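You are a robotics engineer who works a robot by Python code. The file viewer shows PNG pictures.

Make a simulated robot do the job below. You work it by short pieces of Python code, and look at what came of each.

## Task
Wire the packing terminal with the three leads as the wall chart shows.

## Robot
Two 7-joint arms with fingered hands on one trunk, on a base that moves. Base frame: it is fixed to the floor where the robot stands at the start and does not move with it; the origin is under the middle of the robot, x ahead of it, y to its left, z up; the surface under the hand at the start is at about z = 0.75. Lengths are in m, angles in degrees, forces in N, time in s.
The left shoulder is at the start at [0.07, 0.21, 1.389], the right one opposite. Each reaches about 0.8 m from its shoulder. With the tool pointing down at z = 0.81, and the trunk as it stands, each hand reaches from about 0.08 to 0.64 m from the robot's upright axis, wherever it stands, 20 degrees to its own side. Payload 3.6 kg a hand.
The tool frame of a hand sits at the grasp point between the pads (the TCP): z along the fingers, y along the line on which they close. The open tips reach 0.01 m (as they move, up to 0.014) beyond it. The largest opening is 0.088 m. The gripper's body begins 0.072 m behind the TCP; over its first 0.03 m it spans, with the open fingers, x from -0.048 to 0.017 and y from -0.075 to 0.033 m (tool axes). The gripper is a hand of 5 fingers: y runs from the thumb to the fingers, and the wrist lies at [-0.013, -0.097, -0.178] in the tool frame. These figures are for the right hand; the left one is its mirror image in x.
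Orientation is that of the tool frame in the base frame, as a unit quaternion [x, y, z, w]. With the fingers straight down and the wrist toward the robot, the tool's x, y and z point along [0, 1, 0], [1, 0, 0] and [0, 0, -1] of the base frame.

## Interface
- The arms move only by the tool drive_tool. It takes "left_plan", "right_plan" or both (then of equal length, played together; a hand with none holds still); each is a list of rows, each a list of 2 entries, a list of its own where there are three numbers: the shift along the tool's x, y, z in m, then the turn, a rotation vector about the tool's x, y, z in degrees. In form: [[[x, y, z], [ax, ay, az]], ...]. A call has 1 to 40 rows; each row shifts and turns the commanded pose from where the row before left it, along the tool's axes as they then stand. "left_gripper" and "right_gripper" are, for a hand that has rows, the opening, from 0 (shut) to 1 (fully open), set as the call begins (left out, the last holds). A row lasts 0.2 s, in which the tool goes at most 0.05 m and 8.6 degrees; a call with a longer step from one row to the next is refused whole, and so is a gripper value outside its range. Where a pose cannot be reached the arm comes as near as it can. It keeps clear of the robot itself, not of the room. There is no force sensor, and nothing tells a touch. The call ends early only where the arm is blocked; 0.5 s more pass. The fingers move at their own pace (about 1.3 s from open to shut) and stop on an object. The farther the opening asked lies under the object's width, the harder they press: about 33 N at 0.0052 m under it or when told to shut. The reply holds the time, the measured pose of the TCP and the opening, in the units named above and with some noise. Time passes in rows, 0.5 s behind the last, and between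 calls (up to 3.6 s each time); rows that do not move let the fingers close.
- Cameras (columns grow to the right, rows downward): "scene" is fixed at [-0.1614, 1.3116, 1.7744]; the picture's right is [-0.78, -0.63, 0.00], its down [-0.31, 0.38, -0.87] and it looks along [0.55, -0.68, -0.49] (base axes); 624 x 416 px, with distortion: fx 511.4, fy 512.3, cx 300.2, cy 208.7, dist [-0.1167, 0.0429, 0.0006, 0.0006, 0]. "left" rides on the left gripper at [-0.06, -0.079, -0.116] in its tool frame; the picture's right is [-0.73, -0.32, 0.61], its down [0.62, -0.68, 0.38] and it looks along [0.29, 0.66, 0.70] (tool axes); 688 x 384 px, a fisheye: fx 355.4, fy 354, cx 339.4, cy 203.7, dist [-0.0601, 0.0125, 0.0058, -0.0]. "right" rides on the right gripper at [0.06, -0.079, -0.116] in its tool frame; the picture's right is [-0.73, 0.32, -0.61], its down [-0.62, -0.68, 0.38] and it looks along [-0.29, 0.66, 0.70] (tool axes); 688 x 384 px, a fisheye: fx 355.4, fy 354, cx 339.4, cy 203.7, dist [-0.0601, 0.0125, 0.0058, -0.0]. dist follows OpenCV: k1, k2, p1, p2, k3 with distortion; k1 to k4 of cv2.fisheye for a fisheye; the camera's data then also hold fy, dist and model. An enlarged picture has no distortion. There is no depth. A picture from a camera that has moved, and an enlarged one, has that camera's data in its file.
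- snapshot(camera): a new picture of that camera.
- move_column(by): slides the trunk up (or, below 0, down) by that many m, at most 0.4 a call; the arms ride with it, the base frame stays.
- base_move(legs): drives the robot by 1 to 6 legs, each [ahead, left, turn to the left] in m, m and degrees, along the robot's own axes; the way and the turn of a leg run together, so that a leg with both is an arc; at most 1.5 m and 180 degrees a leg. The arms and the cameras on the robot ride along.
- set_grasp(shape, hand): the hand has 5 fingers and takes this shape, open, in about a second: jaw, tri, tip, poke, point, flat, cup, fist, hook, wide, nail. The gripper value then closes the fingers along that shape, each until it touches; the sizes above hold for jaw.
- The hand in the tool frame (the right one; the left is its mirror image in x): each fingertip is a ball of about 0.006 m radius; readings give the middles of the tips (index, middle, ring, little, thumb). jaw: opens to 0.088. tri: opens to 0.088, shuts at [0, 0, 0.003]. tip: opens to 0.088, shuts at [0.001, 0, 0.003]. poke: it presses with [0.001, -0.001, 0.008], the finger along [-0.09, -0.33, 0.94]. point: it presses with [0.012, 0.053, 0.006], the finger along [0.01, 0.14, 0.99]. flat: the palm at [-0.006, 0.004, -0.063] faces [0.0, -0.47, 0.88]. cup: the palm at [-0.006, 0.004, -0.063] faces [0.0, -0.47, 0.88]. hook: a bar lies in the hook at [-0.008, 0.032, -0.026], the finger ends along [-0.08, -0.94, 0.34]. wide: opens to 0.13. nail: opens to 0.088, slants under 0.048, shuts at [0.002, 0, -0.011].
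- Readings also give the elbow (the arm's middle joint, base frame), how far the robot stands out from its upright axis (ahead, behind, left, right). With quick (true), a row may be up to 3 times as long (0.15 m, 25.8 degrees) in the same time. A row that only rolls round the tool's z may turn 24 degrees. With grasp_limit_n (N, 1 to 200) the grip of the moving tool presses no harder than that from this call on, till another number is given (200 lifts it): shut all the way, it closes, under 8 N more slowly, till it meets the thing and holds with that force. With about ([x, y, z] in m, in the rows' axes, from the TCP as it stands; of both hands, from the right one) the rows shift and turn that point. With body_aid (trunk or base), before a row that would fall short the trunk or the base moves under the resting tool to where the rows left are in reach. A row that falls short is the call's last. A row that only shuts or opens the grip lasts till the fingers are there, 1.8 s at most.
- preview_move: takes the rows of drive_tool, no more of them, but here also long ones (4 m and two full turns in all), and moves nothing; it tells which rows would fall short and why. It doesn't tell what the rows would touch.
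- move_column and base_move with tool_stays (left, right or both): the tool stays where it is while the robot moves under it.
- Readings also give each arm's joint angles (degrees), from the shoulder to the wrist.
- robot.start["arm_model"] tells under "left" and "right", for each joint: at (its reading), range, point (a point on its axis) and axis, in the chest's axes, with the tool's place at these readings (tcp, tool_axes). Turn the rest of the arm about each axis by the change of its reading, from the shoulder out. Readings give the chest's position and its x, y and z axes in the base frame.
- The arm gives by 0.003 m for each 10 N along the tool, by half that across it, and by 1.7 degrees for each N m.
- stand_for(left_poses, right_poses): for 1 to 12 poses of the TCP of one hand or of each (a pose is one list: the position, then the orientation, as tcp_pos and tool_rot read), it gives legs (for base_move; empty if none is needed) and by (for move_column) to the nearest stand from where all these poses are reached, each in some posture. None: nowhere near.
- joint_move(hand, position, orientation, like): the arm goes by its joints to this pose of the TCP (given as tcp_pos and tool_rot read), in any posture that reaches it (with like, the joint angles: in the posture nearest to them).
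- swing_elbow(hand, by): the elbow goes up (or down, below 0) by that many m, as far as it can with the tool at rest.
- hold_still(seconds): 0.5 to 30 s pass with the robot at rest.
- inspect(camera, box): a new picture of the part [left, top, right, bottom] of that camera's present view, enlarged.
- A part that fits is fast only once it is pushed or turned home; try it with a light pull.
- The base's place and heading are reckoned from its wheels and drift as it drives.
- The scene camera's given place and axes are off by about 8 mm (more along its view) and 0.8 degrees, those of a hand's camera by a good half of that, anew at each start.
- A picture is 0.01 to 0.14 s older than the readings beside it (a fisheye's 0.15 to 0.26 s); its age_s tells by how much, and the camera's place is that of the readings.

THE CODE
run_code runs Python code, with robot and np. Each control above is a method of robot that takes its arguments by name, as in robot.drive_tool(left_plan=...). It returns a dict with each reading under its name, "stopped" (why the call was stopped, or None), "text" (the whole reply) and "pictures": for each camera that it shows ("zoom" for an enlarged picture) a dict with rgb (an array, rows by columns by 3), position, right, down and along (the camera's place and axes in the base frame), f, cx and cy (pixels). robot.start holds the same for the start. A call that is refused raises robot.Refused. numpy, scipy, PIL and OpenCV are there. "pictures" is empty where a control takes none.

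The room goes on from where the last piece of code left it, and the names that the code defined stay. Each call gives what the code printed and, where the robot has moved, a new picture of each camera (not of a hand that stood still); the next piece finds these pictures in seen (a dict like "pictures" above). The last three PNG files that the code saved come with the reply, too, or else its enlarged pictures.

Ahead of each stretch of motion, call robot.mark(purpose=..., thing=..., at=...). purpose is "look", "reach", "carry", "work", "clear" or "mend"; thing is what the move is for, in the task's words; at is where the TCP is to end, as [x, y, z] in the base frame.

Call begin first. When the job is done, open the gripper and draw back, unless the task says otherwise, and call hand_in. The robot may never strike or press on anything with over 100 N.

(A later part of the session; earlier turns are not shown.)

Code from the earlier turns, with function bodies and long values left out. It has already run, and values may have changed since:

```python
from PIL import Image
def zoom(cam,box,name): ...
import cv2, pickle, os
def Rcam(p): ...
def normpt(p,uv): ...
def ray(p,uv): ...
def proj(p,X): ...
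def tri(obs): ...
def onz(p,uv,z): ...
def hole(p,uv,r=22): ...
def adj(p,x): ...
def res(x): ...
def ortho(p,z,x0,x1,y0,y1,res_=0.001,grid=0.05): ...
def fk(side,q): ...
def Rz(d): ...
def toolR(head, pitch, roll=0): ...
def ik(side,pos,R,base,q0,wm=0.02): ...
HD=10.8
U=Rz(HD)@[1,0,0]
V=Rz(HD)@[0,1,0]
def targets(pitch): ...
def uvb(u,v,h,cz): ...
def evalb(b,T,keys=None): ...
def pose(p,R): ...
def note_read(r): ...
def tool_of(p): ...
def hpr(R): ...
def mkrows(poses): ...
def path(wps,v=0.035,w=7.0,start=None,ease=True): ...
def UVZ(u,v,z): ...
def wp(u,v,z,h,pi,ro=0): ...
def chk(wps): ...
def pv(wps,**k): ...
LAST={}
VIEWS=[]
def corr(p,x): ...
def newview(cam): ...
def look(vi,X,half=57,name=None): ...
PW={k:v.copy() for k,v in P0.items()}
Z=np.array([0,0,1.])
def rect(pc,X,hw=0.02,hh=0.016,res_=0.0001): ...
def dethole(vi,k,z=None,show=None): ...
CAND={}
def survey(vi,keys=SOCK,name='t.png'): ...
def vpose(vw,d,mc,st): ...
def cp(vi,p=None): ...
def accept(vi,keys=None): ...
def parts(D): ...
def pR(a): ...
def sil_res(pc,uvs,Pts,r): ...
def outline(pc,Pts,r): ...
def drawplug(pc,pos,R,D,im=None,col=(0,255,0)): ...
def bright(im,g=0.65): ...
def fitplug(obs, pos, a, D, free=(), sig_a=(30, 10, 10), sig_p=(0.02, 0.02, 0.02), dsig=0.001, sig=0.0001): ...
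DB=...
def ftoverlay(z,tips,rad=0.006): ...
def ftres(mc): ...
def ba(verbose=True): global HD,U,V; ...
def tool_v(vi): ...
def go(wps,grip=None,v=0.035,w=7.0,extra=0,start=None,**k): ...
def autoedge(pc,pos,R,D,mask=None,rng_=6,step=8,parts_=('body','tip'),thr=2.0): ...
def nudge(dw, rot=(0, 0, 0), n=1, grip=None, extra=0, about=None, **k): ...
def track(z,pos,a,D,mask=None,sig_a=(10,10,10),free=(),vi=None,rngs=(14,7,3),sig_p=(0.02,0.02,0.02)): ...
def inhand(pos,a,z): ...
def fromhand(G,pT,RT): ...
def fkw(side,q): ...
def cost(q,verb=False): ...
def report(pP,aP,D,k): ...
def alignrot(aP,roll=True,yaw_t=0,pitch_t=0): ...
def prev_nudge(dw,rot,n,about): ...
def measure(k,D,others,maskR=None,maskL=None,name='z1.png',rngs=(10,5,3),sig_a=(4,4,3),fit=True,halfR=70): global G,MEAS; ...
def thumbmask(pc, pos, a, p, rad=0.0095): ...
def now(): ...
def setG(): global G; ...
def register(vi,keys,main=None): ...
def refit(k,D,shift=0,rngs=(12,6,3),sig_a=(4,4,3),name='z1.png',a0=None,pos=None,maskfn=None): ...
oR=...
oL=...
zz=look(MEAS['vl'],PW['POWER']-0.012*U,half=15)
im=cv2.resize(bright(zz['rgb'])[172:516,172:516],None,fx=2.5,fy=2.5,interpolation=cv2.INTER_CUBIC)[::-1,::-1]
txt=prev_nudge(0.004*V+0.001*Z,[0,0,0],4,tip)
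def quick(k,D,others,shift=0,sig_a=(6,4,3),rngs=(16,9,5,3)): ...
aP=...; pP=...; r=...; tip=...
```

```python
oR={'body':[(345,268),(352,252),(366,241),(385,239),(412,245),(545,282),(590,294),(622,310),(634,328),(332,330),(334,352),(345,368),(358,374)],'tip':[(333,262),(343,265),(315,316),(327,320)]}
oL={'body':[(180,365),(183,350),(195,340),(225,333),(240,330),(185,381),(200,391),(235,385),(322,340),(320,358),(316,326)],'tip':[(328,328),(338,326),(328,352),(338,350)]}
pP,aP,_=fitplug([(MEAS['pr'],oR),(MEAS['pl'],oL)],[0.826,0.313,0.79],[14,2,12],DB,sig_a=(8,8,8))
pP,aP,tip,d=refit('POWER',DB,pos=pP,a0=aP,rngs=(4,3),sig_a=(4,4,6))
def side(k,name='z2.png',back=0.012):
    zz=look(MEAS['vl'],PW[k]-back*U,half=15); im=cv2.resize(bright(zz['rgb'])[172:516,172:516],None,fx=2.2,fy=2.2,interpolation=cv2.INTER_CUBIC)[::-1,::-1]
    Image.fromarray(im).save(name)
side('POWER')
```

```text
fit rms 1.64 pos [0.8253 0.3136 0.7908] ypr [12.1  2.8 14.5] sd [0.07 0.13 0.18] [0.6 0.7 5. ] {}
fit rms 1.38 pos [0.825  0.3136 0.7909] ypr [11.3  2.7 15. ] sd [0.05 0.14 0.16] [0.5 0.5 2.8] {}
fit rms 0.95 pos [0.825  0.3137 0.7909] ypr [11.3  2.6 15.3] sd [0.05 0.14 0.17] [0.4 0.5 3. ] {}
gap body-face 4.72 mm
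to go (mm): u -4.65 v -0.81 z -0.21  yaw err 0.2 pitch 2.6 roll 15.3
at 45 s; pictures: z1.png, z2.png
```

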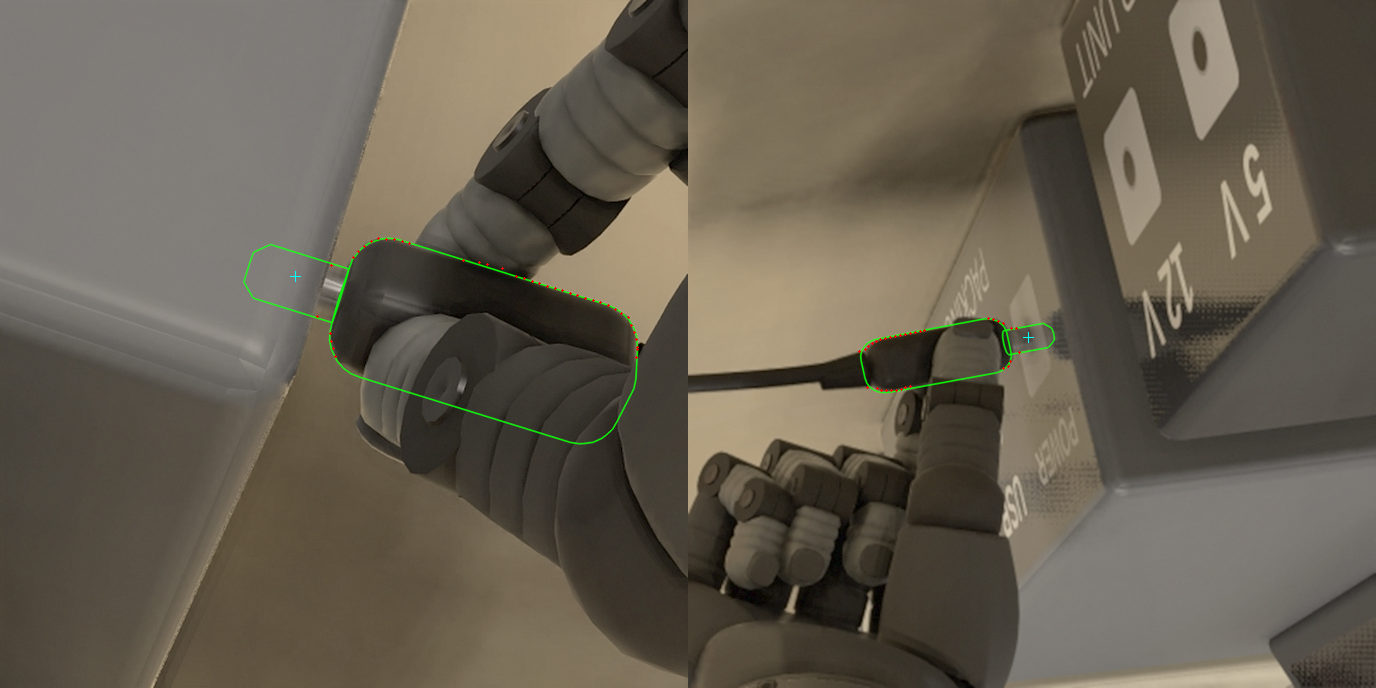

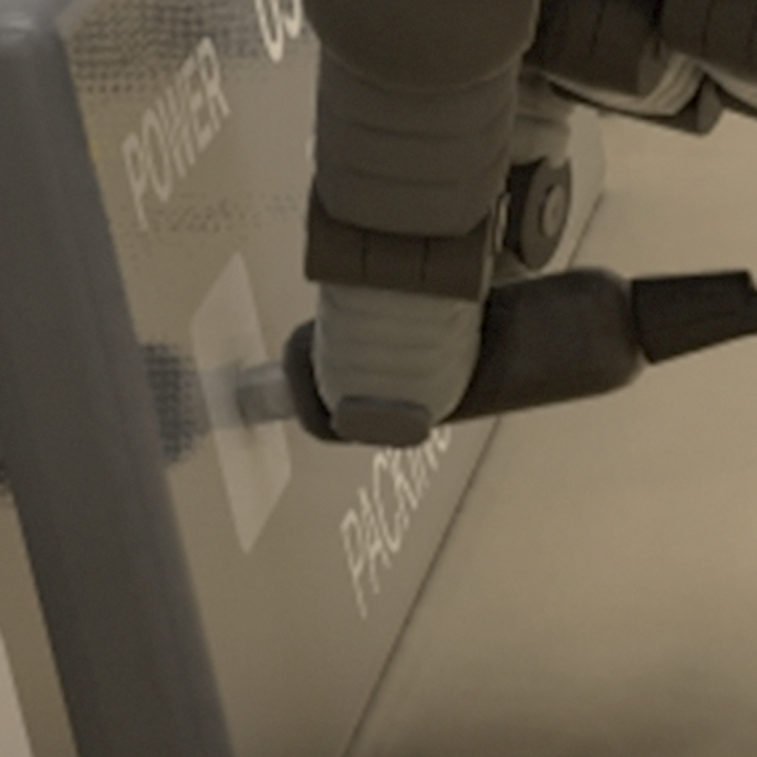

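```python
print(r['text'])
ref=None
for i,vw in enumerate(VIEWS):
    if vw['cam']=='left' and vw['stand']==1 and i!=17:
        c=cp(i); uv=proj(c,PW['12V']); 
        if ref is None: ref=c
        print(i,'12V px',uv.round(2),CAND.get((i,'12V')),CAND.get((i,'5V')),((c['position']-ref['position'])*1e3).round(2))
for i in [13,14,16,20,22,24]:
    t,R=tool_of(VIEWS[i]['p']); print(i,(t@U).round(4),(t@V).round(4),t[2].round(4),hpr(R).round(2))
```

```text
t: 45.4
left_tcp_pos: [0.6008, 0.6644, 0.9199]
left_tool_rot: [0.313, -0.547, 0.775, -0.035]
left_width: 0.0877
left_shape: jaw
left_fingertips: [[-0.0045, 0.0484, 0.002], [0.0086, 0.0501, 0.0033], [0.0235, 0.0501, 0.0002], [0.0359, 0.0482, -0.0159], [0.0, -0.0501, 0.0019]]
left_joint angles: [27.0, 40.2, -52.1, 77.8, 122.6, -67.4, 106.8]
left_elbow: [0.2536, 0.8348, 1.0825]
right_tcp_pos: [0.8126, 0.3153, 0.7945]
right_tool_rot: [0.978, 0.032, 0.206, -0.004]
right_width: 0.0063
right_shape: tip
right_fingertips: [[0.0001, 0.0111, 0.0035], [-0.0078, -0.0016, -0.049], [-0.0212, -0.0042, -0.0554], [-0.0316, -0.0054, -0.0589], [0.0004, -0.006, -0.0004]]
right_joint angles: [8.5, -3.5, 2.7, 77.7, -47.2, -81.8, 123.0]
right_elbow: [0.4619, 0.2839, 0.9996]
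right joints allow a turn about the tool's z of: [10.0, -360.0]
trunk travel left (down, up): [-0.835, 0.105]
robot x, y, heading: [0.2443, 0.3961, 25.6]
stands out: [0.537, 0.267, 0.469, 0.35]
chest position: [0.2459, 0.399, 1.2984]
chest axes: [[0.8995, 0.4368, -0.0006], [-0.4368, 0.8995, -0.0011], [0.0001, 0.0012, 1.0]]
12 12V px [513.99 174.  ] [ 0.5457 -0.0933] [ 0.5762 -0.1437] [0. 0. 0.]
15 12V px [514.03 173.91] None None [-0.47  0.05  0.3 ]
19 12V px [513.94 173.8 ] [ 0.5458 -0.0938] [ 0.576  -0.1445] [-0.32 -0.04  0.45]
21 12V px [514.23 173.46] [ 0.5469 -0.0949] [ 0.5772 -0.1458] [-0.67 -0.04  0.57]
23 12V px [514.24 173.54] [ 0.5469 -0.0948] [ 0.5774 -0.1454] [-1.69  0.7   1.28]
25 12V px [514.13 173.44] [ 0.5465 -0.0951] [ 0.5769 -0.1457] [-1.42  0.73  1.21]
13 0.8239 0.1447 0.7918 [ 9.39 27.63  0.32]
14 0.8466 0.1474 0.7951 [ 7.22 24.28 -0.01]
16 0.8496 0.1446 0.7924 [ 7.22 24.31 -0.08]
20 0.8551 0.1449 0.7937 [ 7.14 24.15 -0.12]
22 0.8579 0.148 0.7922 [ 3.61 23.73 -0.37]
24 0.8577 0.1512 0.7943 [ 3.75 23.83 -0.47]
at 45 s; pictures: none, as the robot has not moved
```

```python
setG(); pprev,aprev=pP.copy(),aP.copy()
r=nudge(0.0045*U-0.0008*Z-0.0003*V,n=3,extra=1)
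measure('POWER',DB,['5V','12V'],fit=False); side('POWER')
```

```text
stopped None t 46.4 tcp [0.8169 0.3145 0.7939] [ 3.73 23.92 -0.25] read [0.8166, 0.3163, 0.7931] w 0.0065 q [9.4, -3.4, 2.9, 76.5, -47.2, -81.6, 123.2]
tips [0.0001, 0.0111, 0.0035] [0.0004, -0.006, -0.0004]
26 []
reg right [] [0. 0. 0.] [0. 0. 0.] rms 0.00
27 ['POWER', '5V', '12V']
reg left ['5V', '12V'] [-0.14  0.13  0.04] [-0.04 -0.05  0.02] rms 0.27
to go (mm): u -9.18 v -0.33 z 0.17  yaw err 0.1 pitch 2.4 roll 15.5
at 46 s; pictures: scene, right, z1.png, z2.png
```

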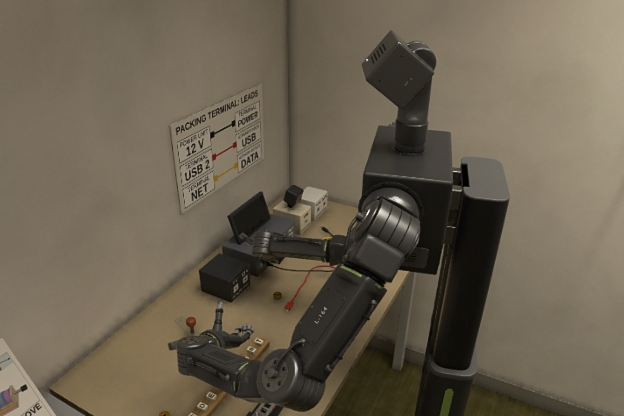

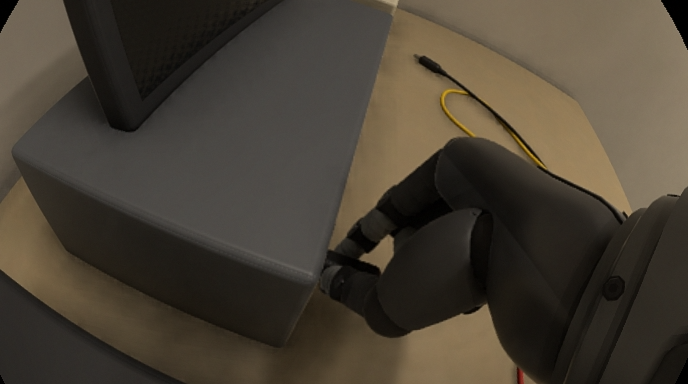

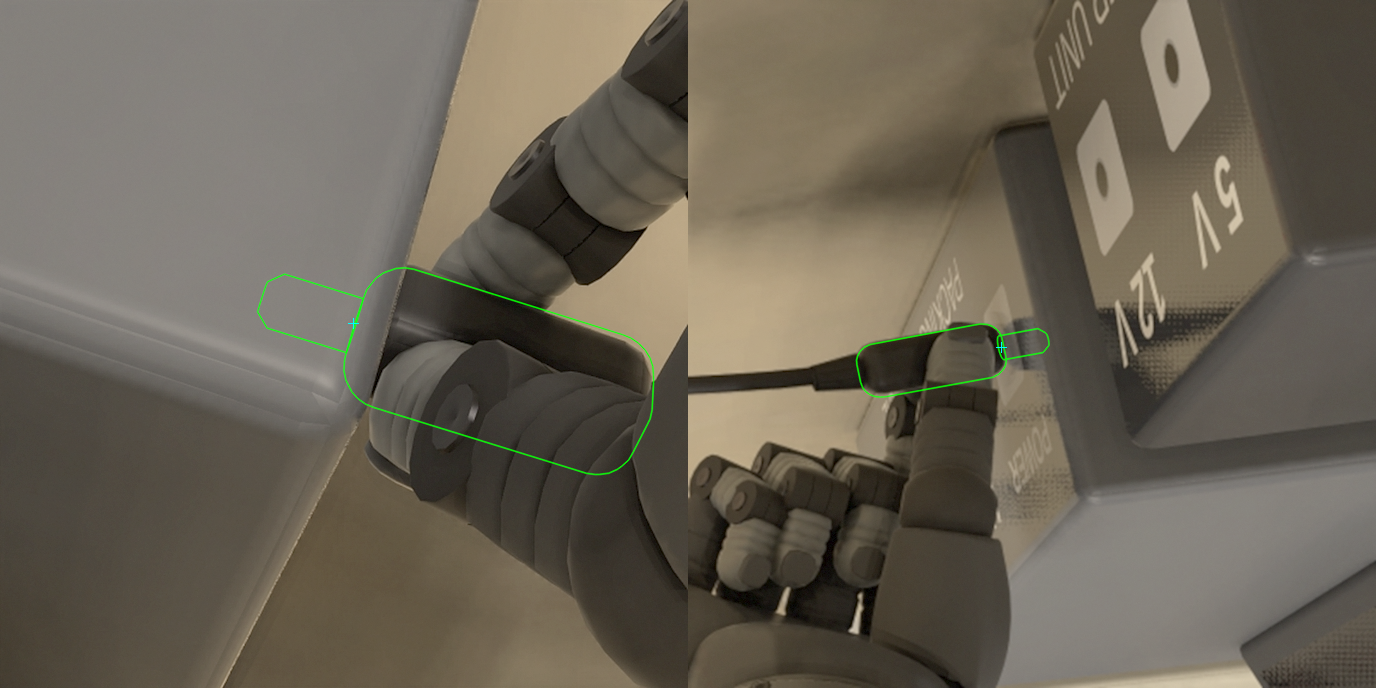

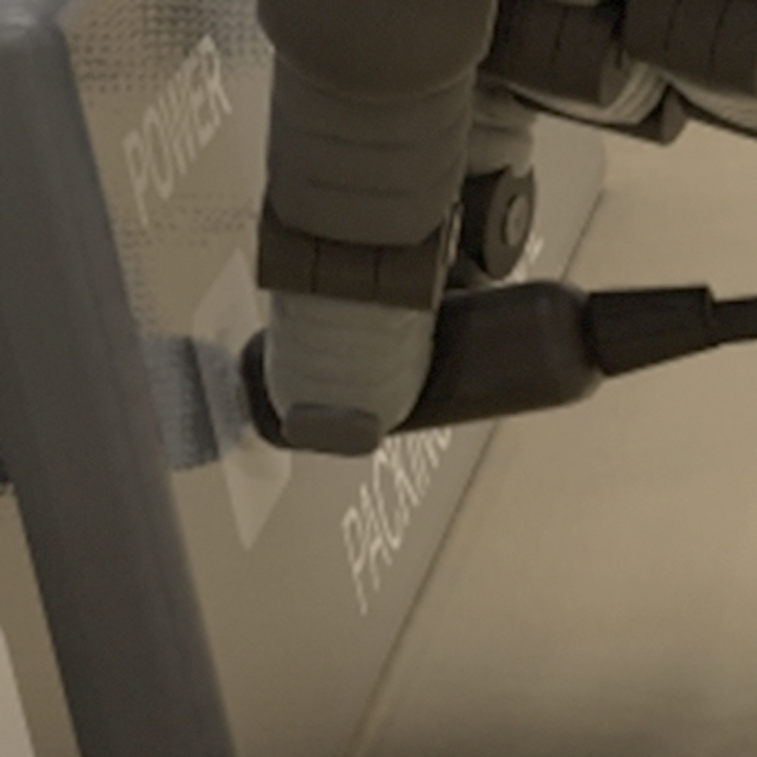

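```python
def rear(pl_,pos,a,D):
    return
pP,aP,tip,d=refit('POWER',DB,rngs=(4,3),sig_a=(2,2,1),maskfn=lambda pc,p:(p-proj(pc,MEAS['pos']-0.015*U))@(proj(pc,MEAS['pos']-0.03*U)-proj(pc,MEAS['pos']))>0)
setG()
r=nudge(0.0025*U-0.0003*Z,n=2,extra=1)
measure('POWER',DB,['5V','12V'],fit=False); side('POWER')
REARM=lambda pc,p:(p-proj(pc,MEAS['pos']-0.015*U))@(proj(pc,MEAS['pos']-0.03*U)-proj(pc,MEAS['pos']))>0
pP,aP,tip,d=refit('POWER',DB,pos=pP+0.0005*U,rngs=(8,4,3),sig_a=(2,2,1),maskfn=REARM)
```

```text
fit rms 0.77 pos [0.8297 0.3141 0.7905] ypr [10.6  2.  15.7] sd [0.12 0.4  0.52] [1.  1.2 1. ] {}
fit rms 0.71 pos [0.8298 0.314  0.7909] ypr [10.2  0.6 15.4] sd [0.09 0.24 0.24] [0.6 0.6 0.9] {}
gap body-face -0.05 mm
to go (mm): u -9.42 v -0.02 z -0.51  yaw err -1.0 pitch 0.6 roll 15.4
stopped None t 47.1 tcp [0.8169 0.3154 0.7923] [ 3.61 23.7  -0.39] read [0.8177, 0.3164, 0.793] w 0.0073 q [9.8, -3.4, 2.9, 75.9, -47.2, -81.5, 123.3]
tips [0.0001, 0.0111, 0.0035] [0.0003, -0.006, 0.0004]
28 []
reg right [] [0. 0. 0.] [0. 0. 0.] rms 0.00
29 ['5V', '12V']
reg left ['5V', '12V'] [-0.18  0.37  0.12] [-0.08 -0.08  0.04] rms 0.39
to go (mm): u -9.63 v -0.89 z 1.15  yaw err -1.1 pitch 0.8 roll 15.3
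fit rms 2.16 pos [0.83   0.3138 0.7914] ypr [ 8.5 -1.6 15.2] sd [0.14 0.57 0.42] [1.5 1.  1. ] {}
fit rms 1.05 pos [0.83   0.3137 0.7916] ypr [ 7.4 -1.6 15.4] sd [0.14 0.62 0.36] [1.8 1.  0.9] {}
fit rms 0.93 pos [0.83   0.3137 0.791 ] ypr [ 6.5  0.1 15. ] sd [0.1  0.32 0.49] [0.9 1.1 1. ] {}
gap body-face -0.16 mm
to go (mm): u -9.51 v 0.94 z -0.66  yaw err -4.6 pitch 0.1 roll 15.0
at 47 s; pictures: scene, z2.png, z1.png
```

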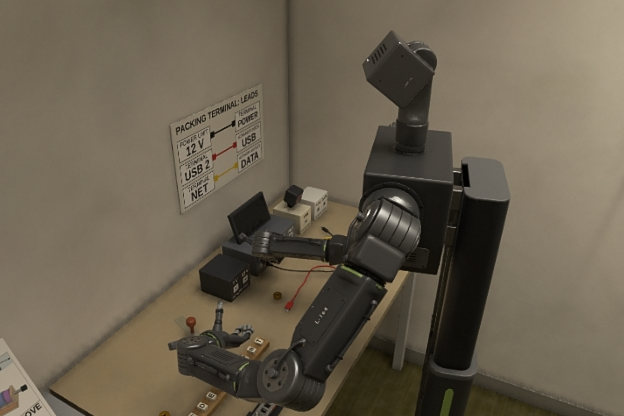

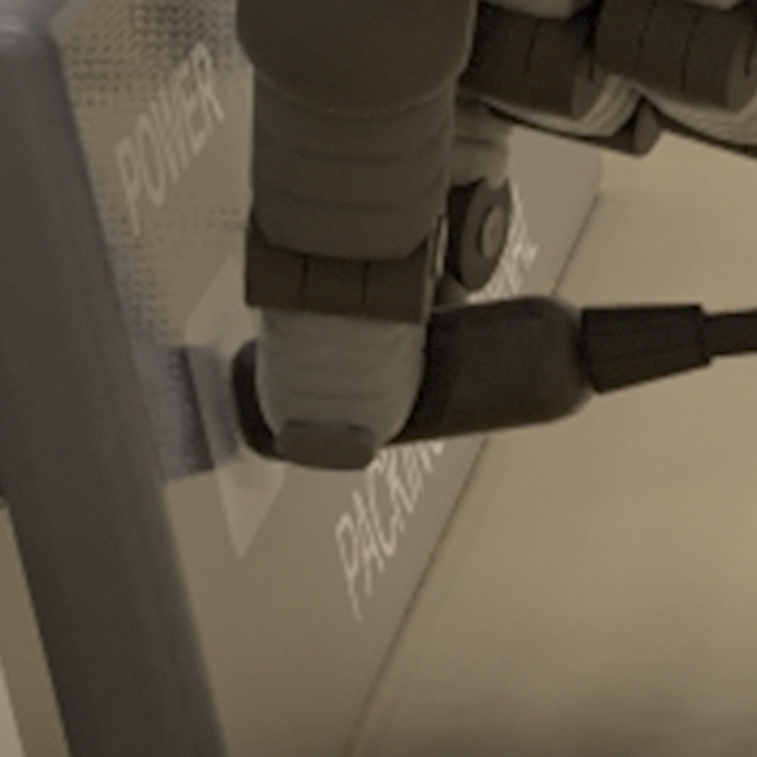

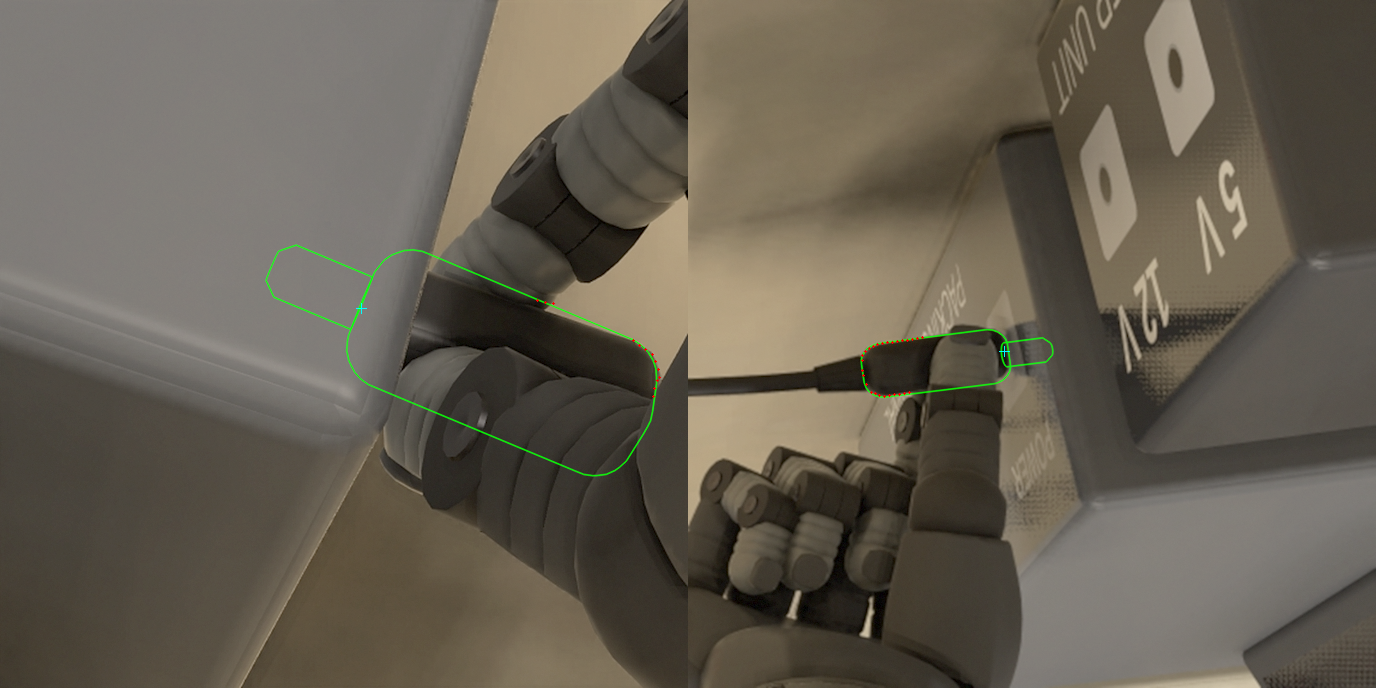

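```python
p_home=pP.copy()
r=nudge(-0.0095*U-0.003*V+0.0003*Z,n=3,extra=1)
measure('POWER',DB,['5V','12V'],fit=False); side('POWER')
pP,aP,tip,d=refit('POWER',DB,pos=p_home,a0=[HD,0,15],rngs=(8,4,3),sig_a=(2,2,1),maskfn=REARM)
```

```text
stopped None t 48.1 tcp [0.8135 0.3141 0.7937] [ 4.05 24.   -0.24] read [0.8147, 0.3138, 0.7935] w 0.0075 q [8.3, -3.4, 2.9, 78.1, -47.1, -81.3, 122.8]
tips [0.0001, 0.0111, 0.0035] [0.0015, -0.0065, -0.0005]
30 []
reg right [] [0. 0. 0.] [0. 0. 0.] rms 0.00
31 ['POWER', '5V', '12V']
reg left ['5V', '12V'] [-0.17 -0.06  0.05] [ 0.   -0.05 -0.01] rms 0.19
to go (mm): u -6.07 v -0.43 z -0.41  yaw err -0.6 pitch 0.5 roll 15.4
fit rms 1.54 pos [0.8302 0.3139 0.7908] ypr [11.4 -0.5 15. ] sd [0.2  0.4  0.35] [1.  0.9 1. ] {}
fit rms 0.90 pos [0.8303 0.314  0.791 ] ypr [11.2 -1.1 15.1] sd [0.15 0.34 0.31] [0.9 0.7 0.9] {}
fit rms 0.65 pos [0.8304 0.3138 0.7911] ypr [10.4 -1.1 15.1] sd [0.15 0.36 0.55] [1.  1.2 1. ] {}
gap body-face -0.61 mm
to go (mm): u -9.99 v 0.26 z -0.95  yaw err -0.7 pitch -1.1 roll 15.1
at 48 s; pictures: scene, z2.png, z1.png
```

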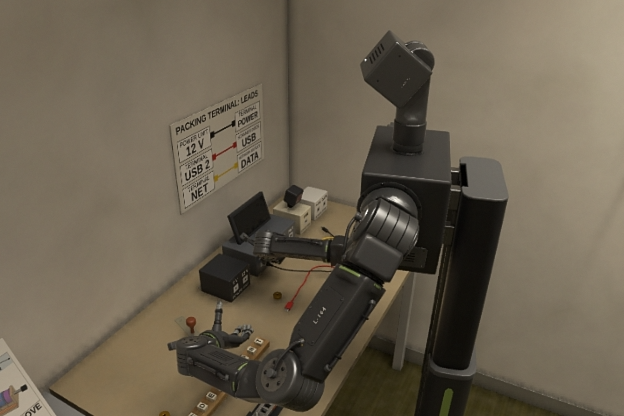

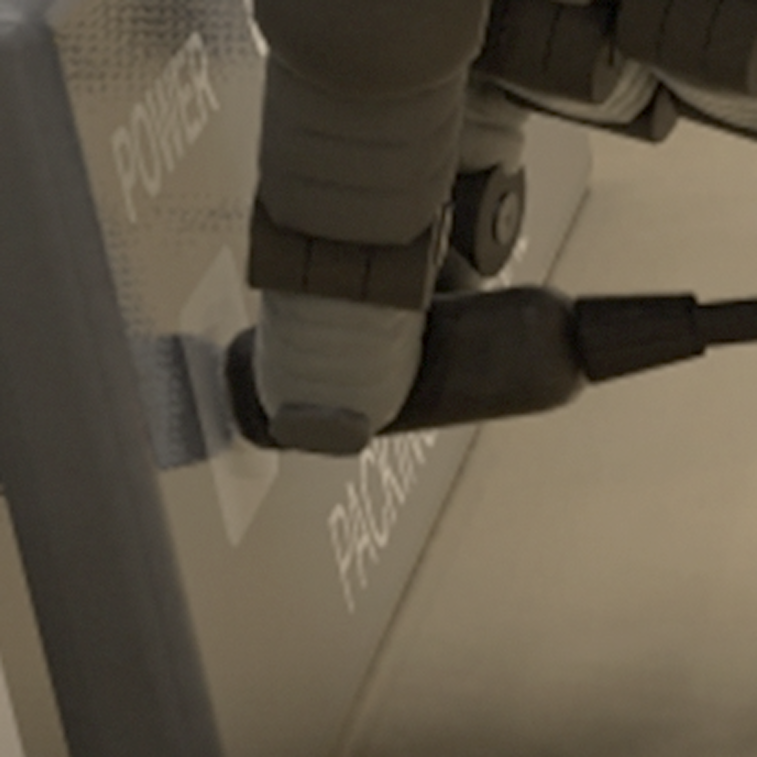

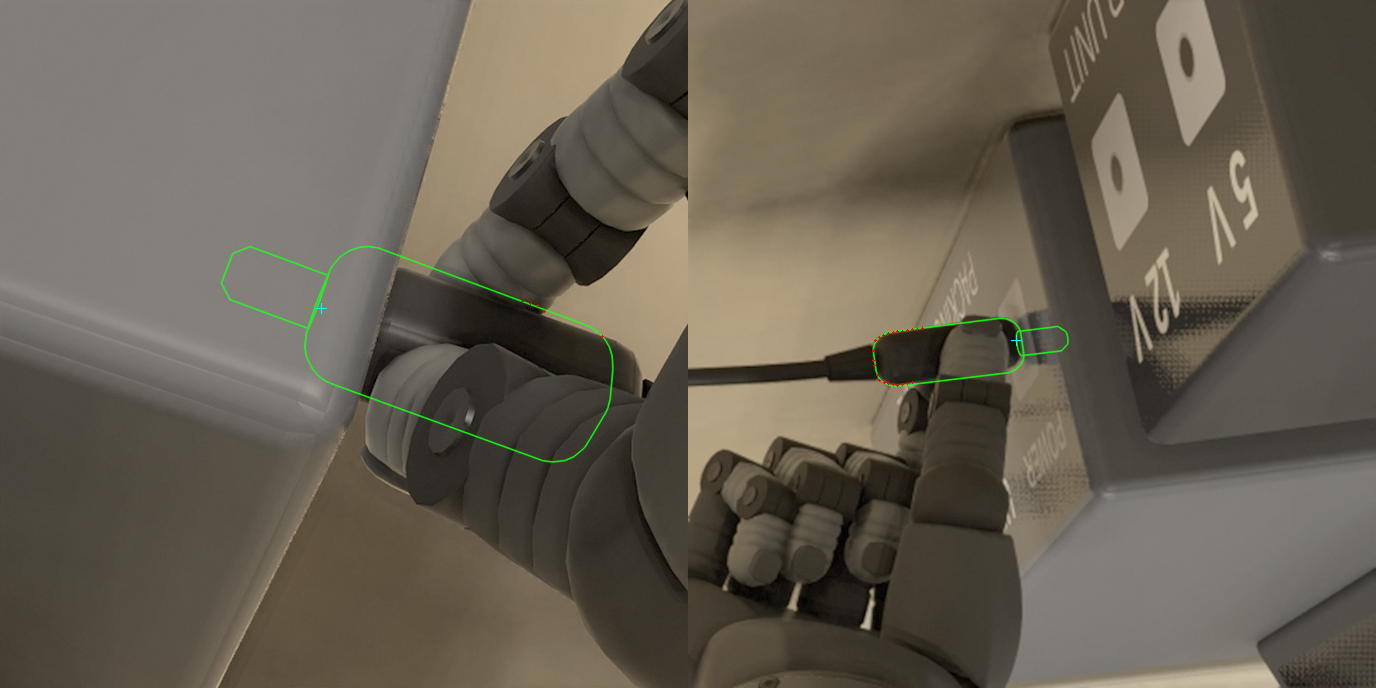

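```python
robot.mark(purpose='clear',thing='black lead plug in terminal POWER',at=[float(a) for a in UVZ(0.83,0.145,0.835)])
r=robot.drive_tool(right_plan=[[[0,0,0],[0,0,0]]],right_gripper=0.42); LAST['r']=r
print(r['right_width'],r['right_tcp_pos'])
vl=newview('left'); survey(vl,['5V','12V'],'t3.png'); register(vl,['5V','12V']); os.remove('t3.png'); MEAS['vl']=vl; side('POWER')
z=look(vl,[0.6,0.1,0.755],half=70); Image.fromarray(bright(z['rgb'])[::-1,::-1]).save('z1.png')
Y2c=np.mean([PW['Y2%s_0'%s] for s in('BL','BR','FL','FR')],0); print(Y2c,Y2c@U,Y2c@V)
wUp=[wp(0.84,0.148,0.825,6,26),wp(0.79,0.10,0.865,30,28)]
wY=[wp(0.70,0.02,0.875,85,28),wp(0.60,-0.06,0.84,150,27)]
wY2=[[Y2c[0]+0.015,Y2c[1]-0.003,0.79,167,26,0]]
pv(wUp+wY+wY2+[[Y2c[0],Y2c[1],0.762,167,26,0]])
chk(wUp+wY+wY2)
```

```text
0.039 [0.813, 0.3123, 0.7942]
32 ['5V', '12V']
reg left ['5V', '12V'] [-0.41  0.06  0.17] [-0.04 -0.11  0.  ] rms 0.41
[0.5474 0.0312 0.7616] 0.5431340383992564 -0.07517948309891556
22 every row is in reach
[ 0.796  0.308  0.825  6.    26.     0.   ] [  4. -16.  14.  90. -58. -74. 111.] e 0.000 m 7 [0.41 0.33 1.01]
[ 0.756  0.251  0.865 30.    28.     0.   ] [-17.  -2.  11. 116. -30. -66.  88.] e 0.000 m 15 [0.34 0.22 1.  ]
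[ 0.683  0.155  0.875 85.    28.     0.   ] [-45.  21.  33. 116.  57. -42.  13.] e 0.000 m 21 [0.29 0.05 1.08]
[  0.6     0.057   0.84  150.     27.      0.   ] [-49.  49.  27.  81. 113. -71. -75.] e 0.000 m 10 [ 0.39 -0.03  1.15]
[  0.562   0.028   0.79  167.     26.      0.   ] [-42.  57.   5.  67. 121. -71. -99.] e 0.000 m 10 [ 0.43 -0.04  1.16]
at 50 s; pictures: scene, right, z2.png, z1.png
```

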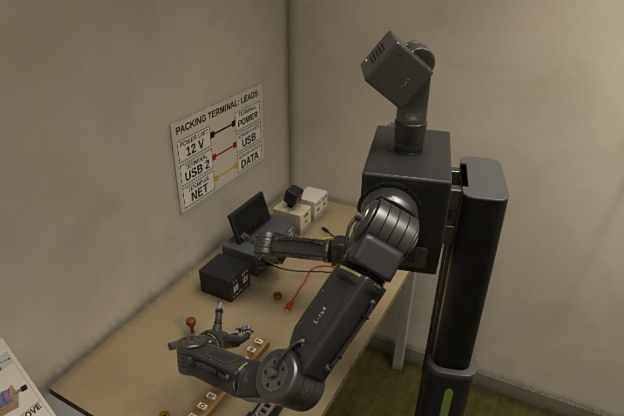

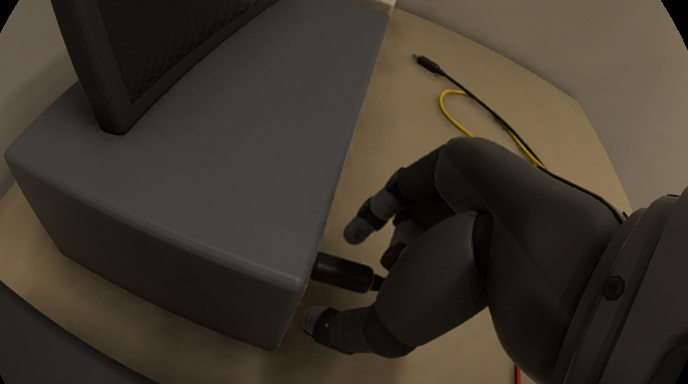

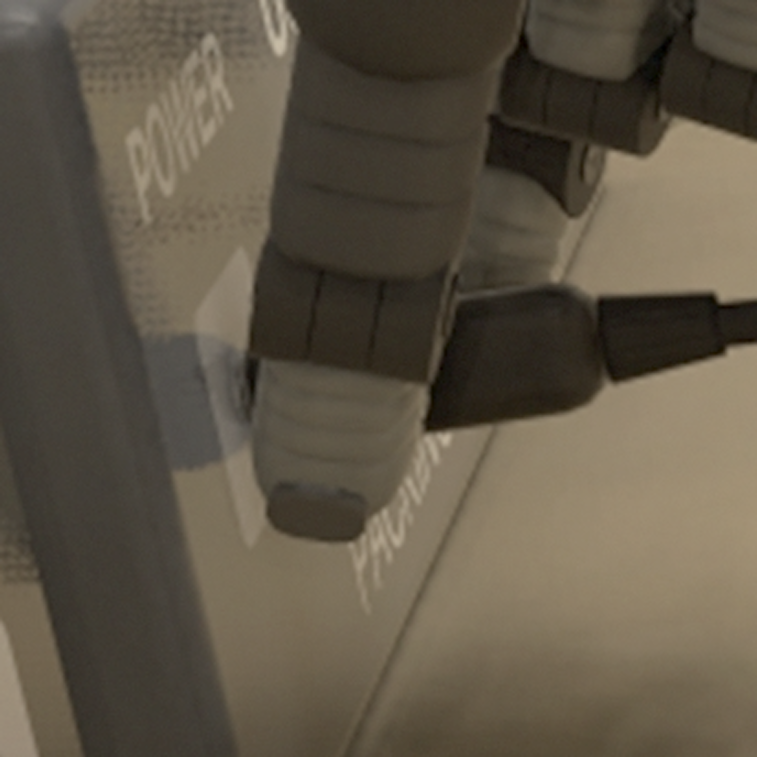

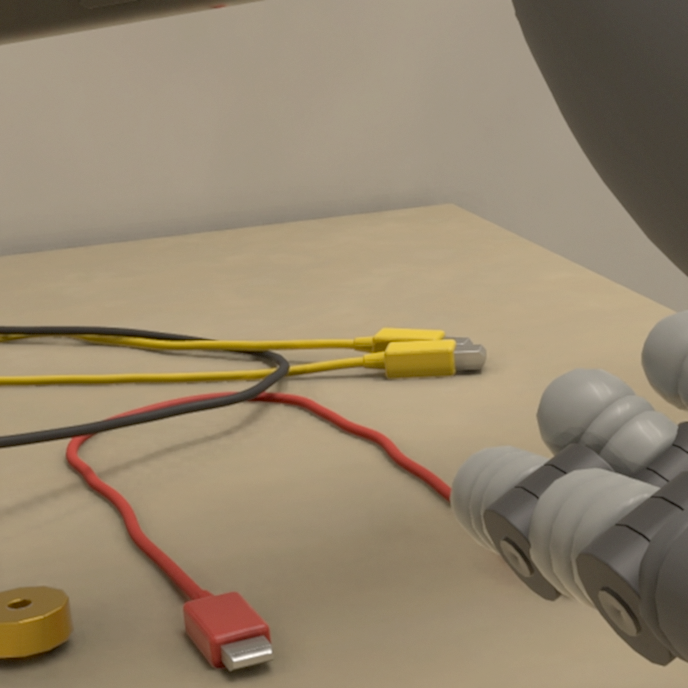

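```python
r=go(wUp,v=0.025)
vl=newview('left'); survey(vl,['5V','12V','USB1','USB2'],'t3.png'); register(vl,['5V','12V','USB1','USB2']); MEAS['vl']=vl; side('POWER')
vr=newview('right'); survey(vr,['USB1','USB2','NET','DOCK'],'t3.png'); register(vr,['USB1','USB2','NET','DOCK']); os.remove('t3.png')
def seated(k,D,vl,roll=0,name='z1.png',extra=None,a0=None):
    zl=look(vl,PW[k]-0.012*U,half=30); pc=cp(vl,zl); pos=PW[k].copy(); a=[HD,0,roll] if a0 is None else a0
    for rg_ in (6,3):
        o=autoedge(pc,pos,pR(a),D,None,rng_=rg_,step=4,parts_=('body',))
        pos,a,_=fitplug([(pc,o)],pos,a,D,sig_a=(0.7,3,2),sig_p=(0.002,0.0002,0.002))
    print(k,'gap %.2f mm'%((PW[k]-pos)@U*1e3),'dz %.2f'%((pos-PW[k])[2]*1e3))
    im=bright(drawplug(pc,pos,pR(a),D)); Image.fromarray(cv2.resize(im[172:516,172:516],None,fx=2,fy=2)[::-1,::-1]).save(name)
seated('POWER',DB,vl,15)
```

```text
stopped None t 51.6 tcp [0.7559 0.2495 0.8633] [29.59 27.98  0.06] read [0.7546, 0.2501, 0.8622] w 0.0388 q [-18.7, 8.1, 4.9, 116.4, -27.5, -71.5, 98.6] chest 1.2989
tips [-0.0002, 0.0245, 0.0025] [0.0005, -0.0251, 0.0021]
33 ['5V', '12V', 'USB1', 'USB2']
reg left ['5V', '12V', 'USB1', 'USB2'] [-0.7  -0.    0.22] [-0.09 -0.11 -0.  ] rms 0.46
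34 ['USB1', 'USB2', 'NET', 'DOCK']
reg right ['USB1', 'USB2', 'NET', 'DOCK'] [-1.68  0.13 -0.33] [-0.05  0.01  0.72] rms 1.76
fit rms 0.99 pos [0.8299 0.3137 0.7903] ypr [12.4 -0.1 15. ] sd [0.15 0.25 0.14] [1.5 0.5 1.5] {}
fit rms 0.70 pos [0.8298 0.3136 0.7903] ypr [12.6 -0.1 15. ] sd [0.13 0.22 0.14] [0.7 0.4 1.6] {}
POWER gap 0.05 mm dz -0.02
at 52 s; pictures: scene, right, z2.png, z1.png
```

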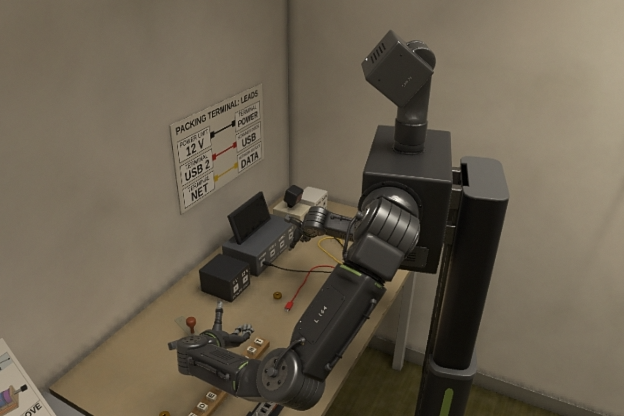

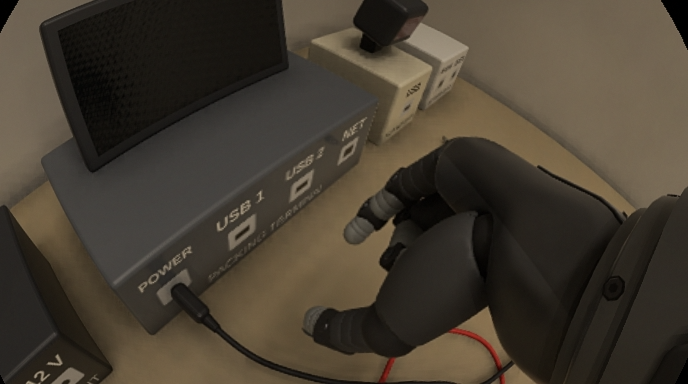

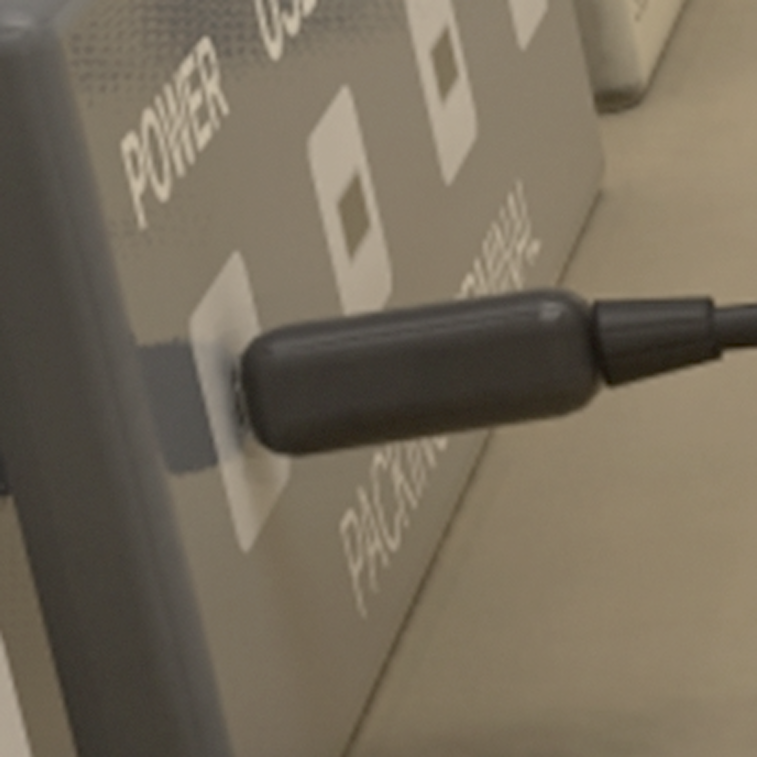

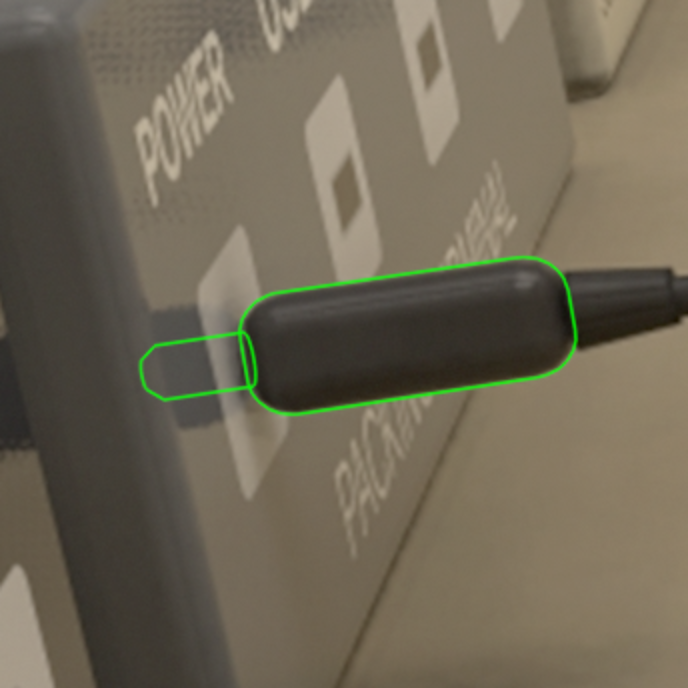

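```python
robot.mark(purpose='reach',thing='yellow lead, first plug',at=[float(Y2c[0]),float(Y2c[1]),0.762])
r=go(wY,v=0.035,w=8)
vy1=newview('right')
zY1=look(vy1,Y2c-[0.005,0,0.005],half=50,name='z1.png')
```

```text
stopped None t 56.2 tcp [0.6025 0.0582 0.8424] [150.3   27.16  -0.11] read [0.6015, 0.0577, 0.8417] w 0.0388 q [-49.1, 49.2, 26.4, 80.4, 114.0, -71.1, -75.6] chest 1.3008
tips [-0.0002, 0.0245, 0.0025] [0.0005, -0.0251, 0.0021]
at 56 s; pictures: scene, right, z1.png
```

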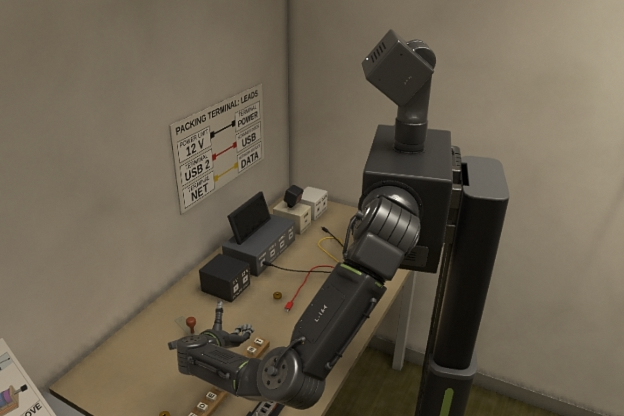

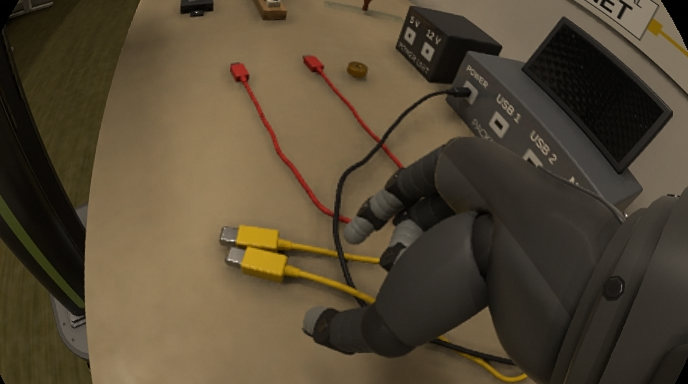

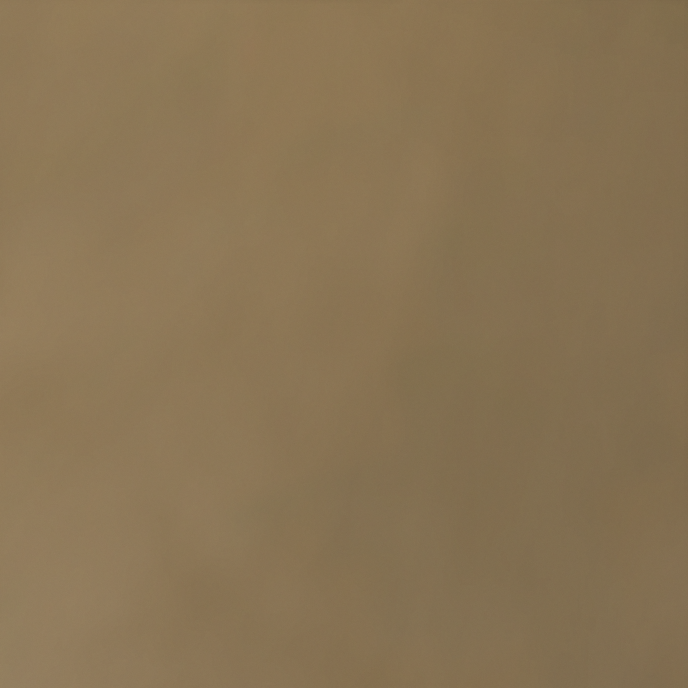

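```python
survey(vy1,['5V','12V','USB1'],'t3.png'); os.remove('t3.png'); VIEWS[vy1]['s']=2; register(vy1,['5V','12V','USB1'])
X=onz(cp(vy1),(252,252),0.757); print(X)
zY1=look(vy1,X,half=48,name='z1.png')
Image.fromarray(ortho(cp(vy1),0.753,0.48,0.9,-0.1,0.45,0.0007)).save('z2.png')
vlY=newview('left'); survey(vlY,['5V','12V','USB1','USB2','NET'],'t3.png'); register(vlY,['5V','12V','USB1','USB2','NET']); os.remove('t3.png')
zYl=look(vlY,X,half=30,name='z3.png')
```

```text
35 ['5V', '12V', 'USB1']
reg right ['5V', '12V'] [0.52 0.73 0.09] [-0.3   0.14  0.13] rms 1.05
[0.5668 0.1189 0.757 ]
36 ['5V', '12V', 'USB1', 'USB2', 'NET']
reg left ['5V', '12V', 'USB1', 'USB2', 'NET'] [-0.05  0.64  0.1 ] [-0.05 -0.08  0.05] rms 0.38
at 56 s; pictures: z1.png, z2.png, z3.png
```

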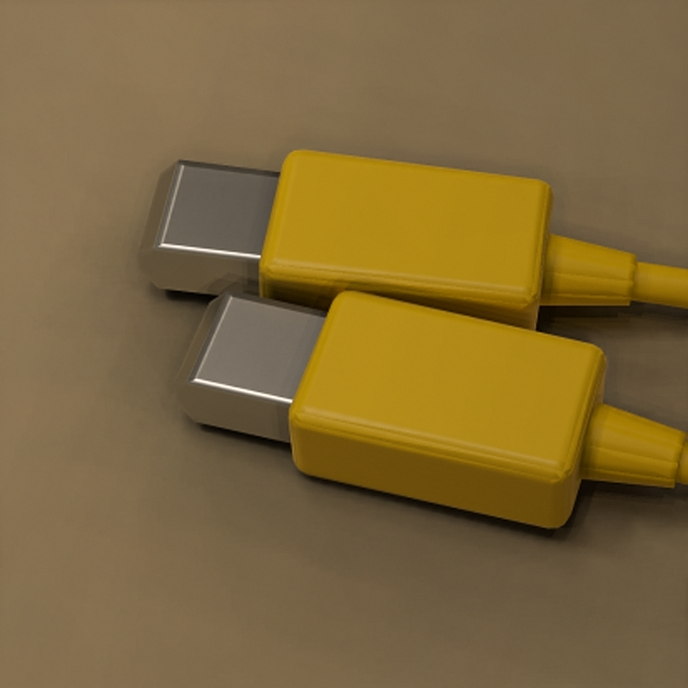

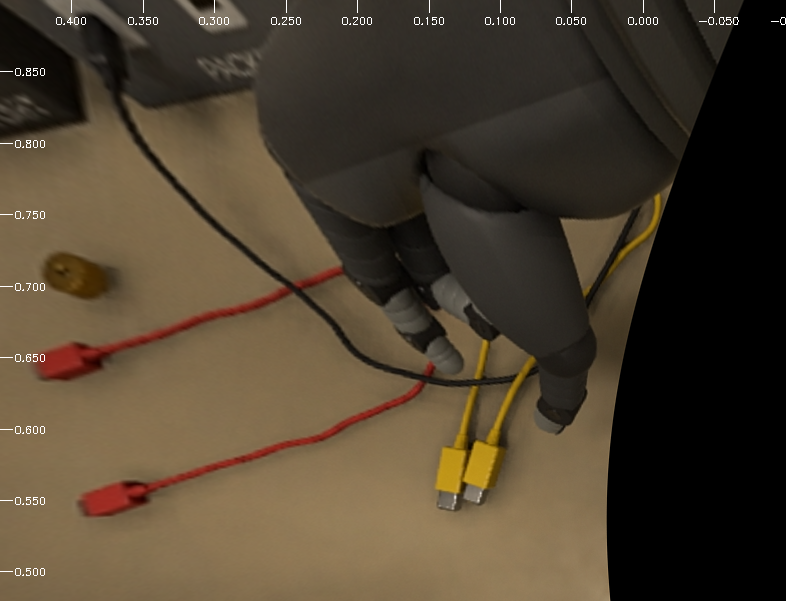

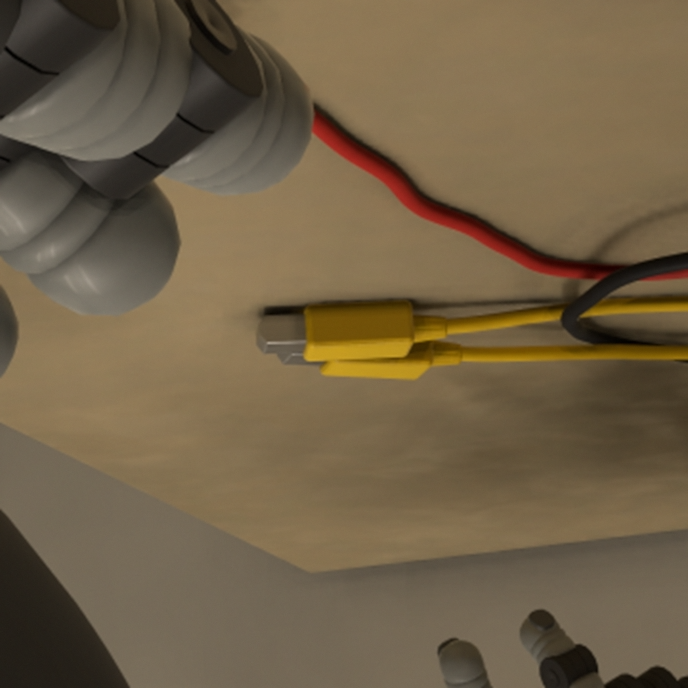

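```python
DY=dict(L=0.03,W=0.018,H=0.014,r=0.002,tl=0.013,tw=0.012,th=0.008,ch=0.0013,cl=0.0015,round=False)
oY2={'body':[(335,295),(347,291),(400,301),(500,322),(590,341),(603,350),(607,365),(606,390),(575,500),(568,520),(555,528),(480,511),(400,493),(305,474),(295,467),(292,450)],'tip':[(222,293),(270,301),(320,311),(210,300),(195,335),(176,380),(178,402),(190,421),(240,431),(285,441)]}
oY1={'body':[(285,155),(297,149),(400,161),(480,171),(540,178),(551,188),(552,215),(538,320),(260,290)],'tip':[(178,159),(230,165),(275,171),(163,172),(150,210),(139,250),(141,272),(152,288),(200,292)]}
oY1L={'body':[(305,312),(310,305),(360,302),(405,300),(413,306),(306,355),(311,361)],'tip':[(262,315),(280,315),(300,314),(258,325),(258,343),(265,352),(285,353)]}
oY2L={'body':[(322,371),(328,376),(370,378),(415,379),(428,365)],'tip':[(283,363),(300,365)]}
pcR=cp(vy1,zY1); pcL=cp(vlY,zYl)
pY2,aY2,DY=fitplug([(pcR,oY2),(pcL,oY2L)],[0.558,0.111,0.757],[160,0,0],DY,free=('L','W','H','r','tl','tw','th','ch','cl'),sig_a=(20,1,0.5))
pY1,aY1,_=fitplug([(pcR,oY1),(pcL,oY1L)],[0.554,0.131,0.757],[168,0,0],DY,sig_a=(20,1,0.5))
im=drawplug(pcR,pY1,pR(aY1),DY,drawplug(pcR,pY2,pR(aY2),DY),(0,128,255)); im2=drawplug(pcL,pY1,pR(aY1),DY,drawplug(pcL,pY2,pR(aY2),DY),(0,128,255))
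Image.fromarray(np.hstack([im,im2])).save('z1.png')
for q in([0,DY['W']/2,0],[-DY['L'],DY['W']/2,0],[-DY['L']-0.012,0.003,0]): print('Y1 edge in Y2 frame',pR(aY2).T@(pY1+pR(aY1)@np.array(q)-pY2))
```

```text
fit rms 0.73 pos [0.5608 0.1128 0.7566] ypr [162.    1.4   0.1] sd [0.13 0.17 0.29] [0.5 0.9 0.5] {'L': np.float64(30.29), 'W': np.float64(16.95), 'H': np.float64(13.57), 'r': np.float64(2.21), 'tl': np.float64(12.59), 'tw': np.float64(12.1), 'th': np.float64(6.93), 'ch': np.float64(1.01), 'cl': np.float64(1.51)}
fit rms 1.23 pos [0.5566 0.1309 0.7566] ypr [169.1   0.6   0. ] sd [0.07 0.13 0.15] [0.4 0.5 0.5] {}
Y1 edge in Y2 frame [ 0.0086 -0.0075  0.0003]
Y1 edge in Y2 frame [-0.0214 -0.0112 -0.0002]
Y1 edge in Y2 frame [-0.0327 -0.0182 -0.0003]
at 56 s; pictures: z1.png
```

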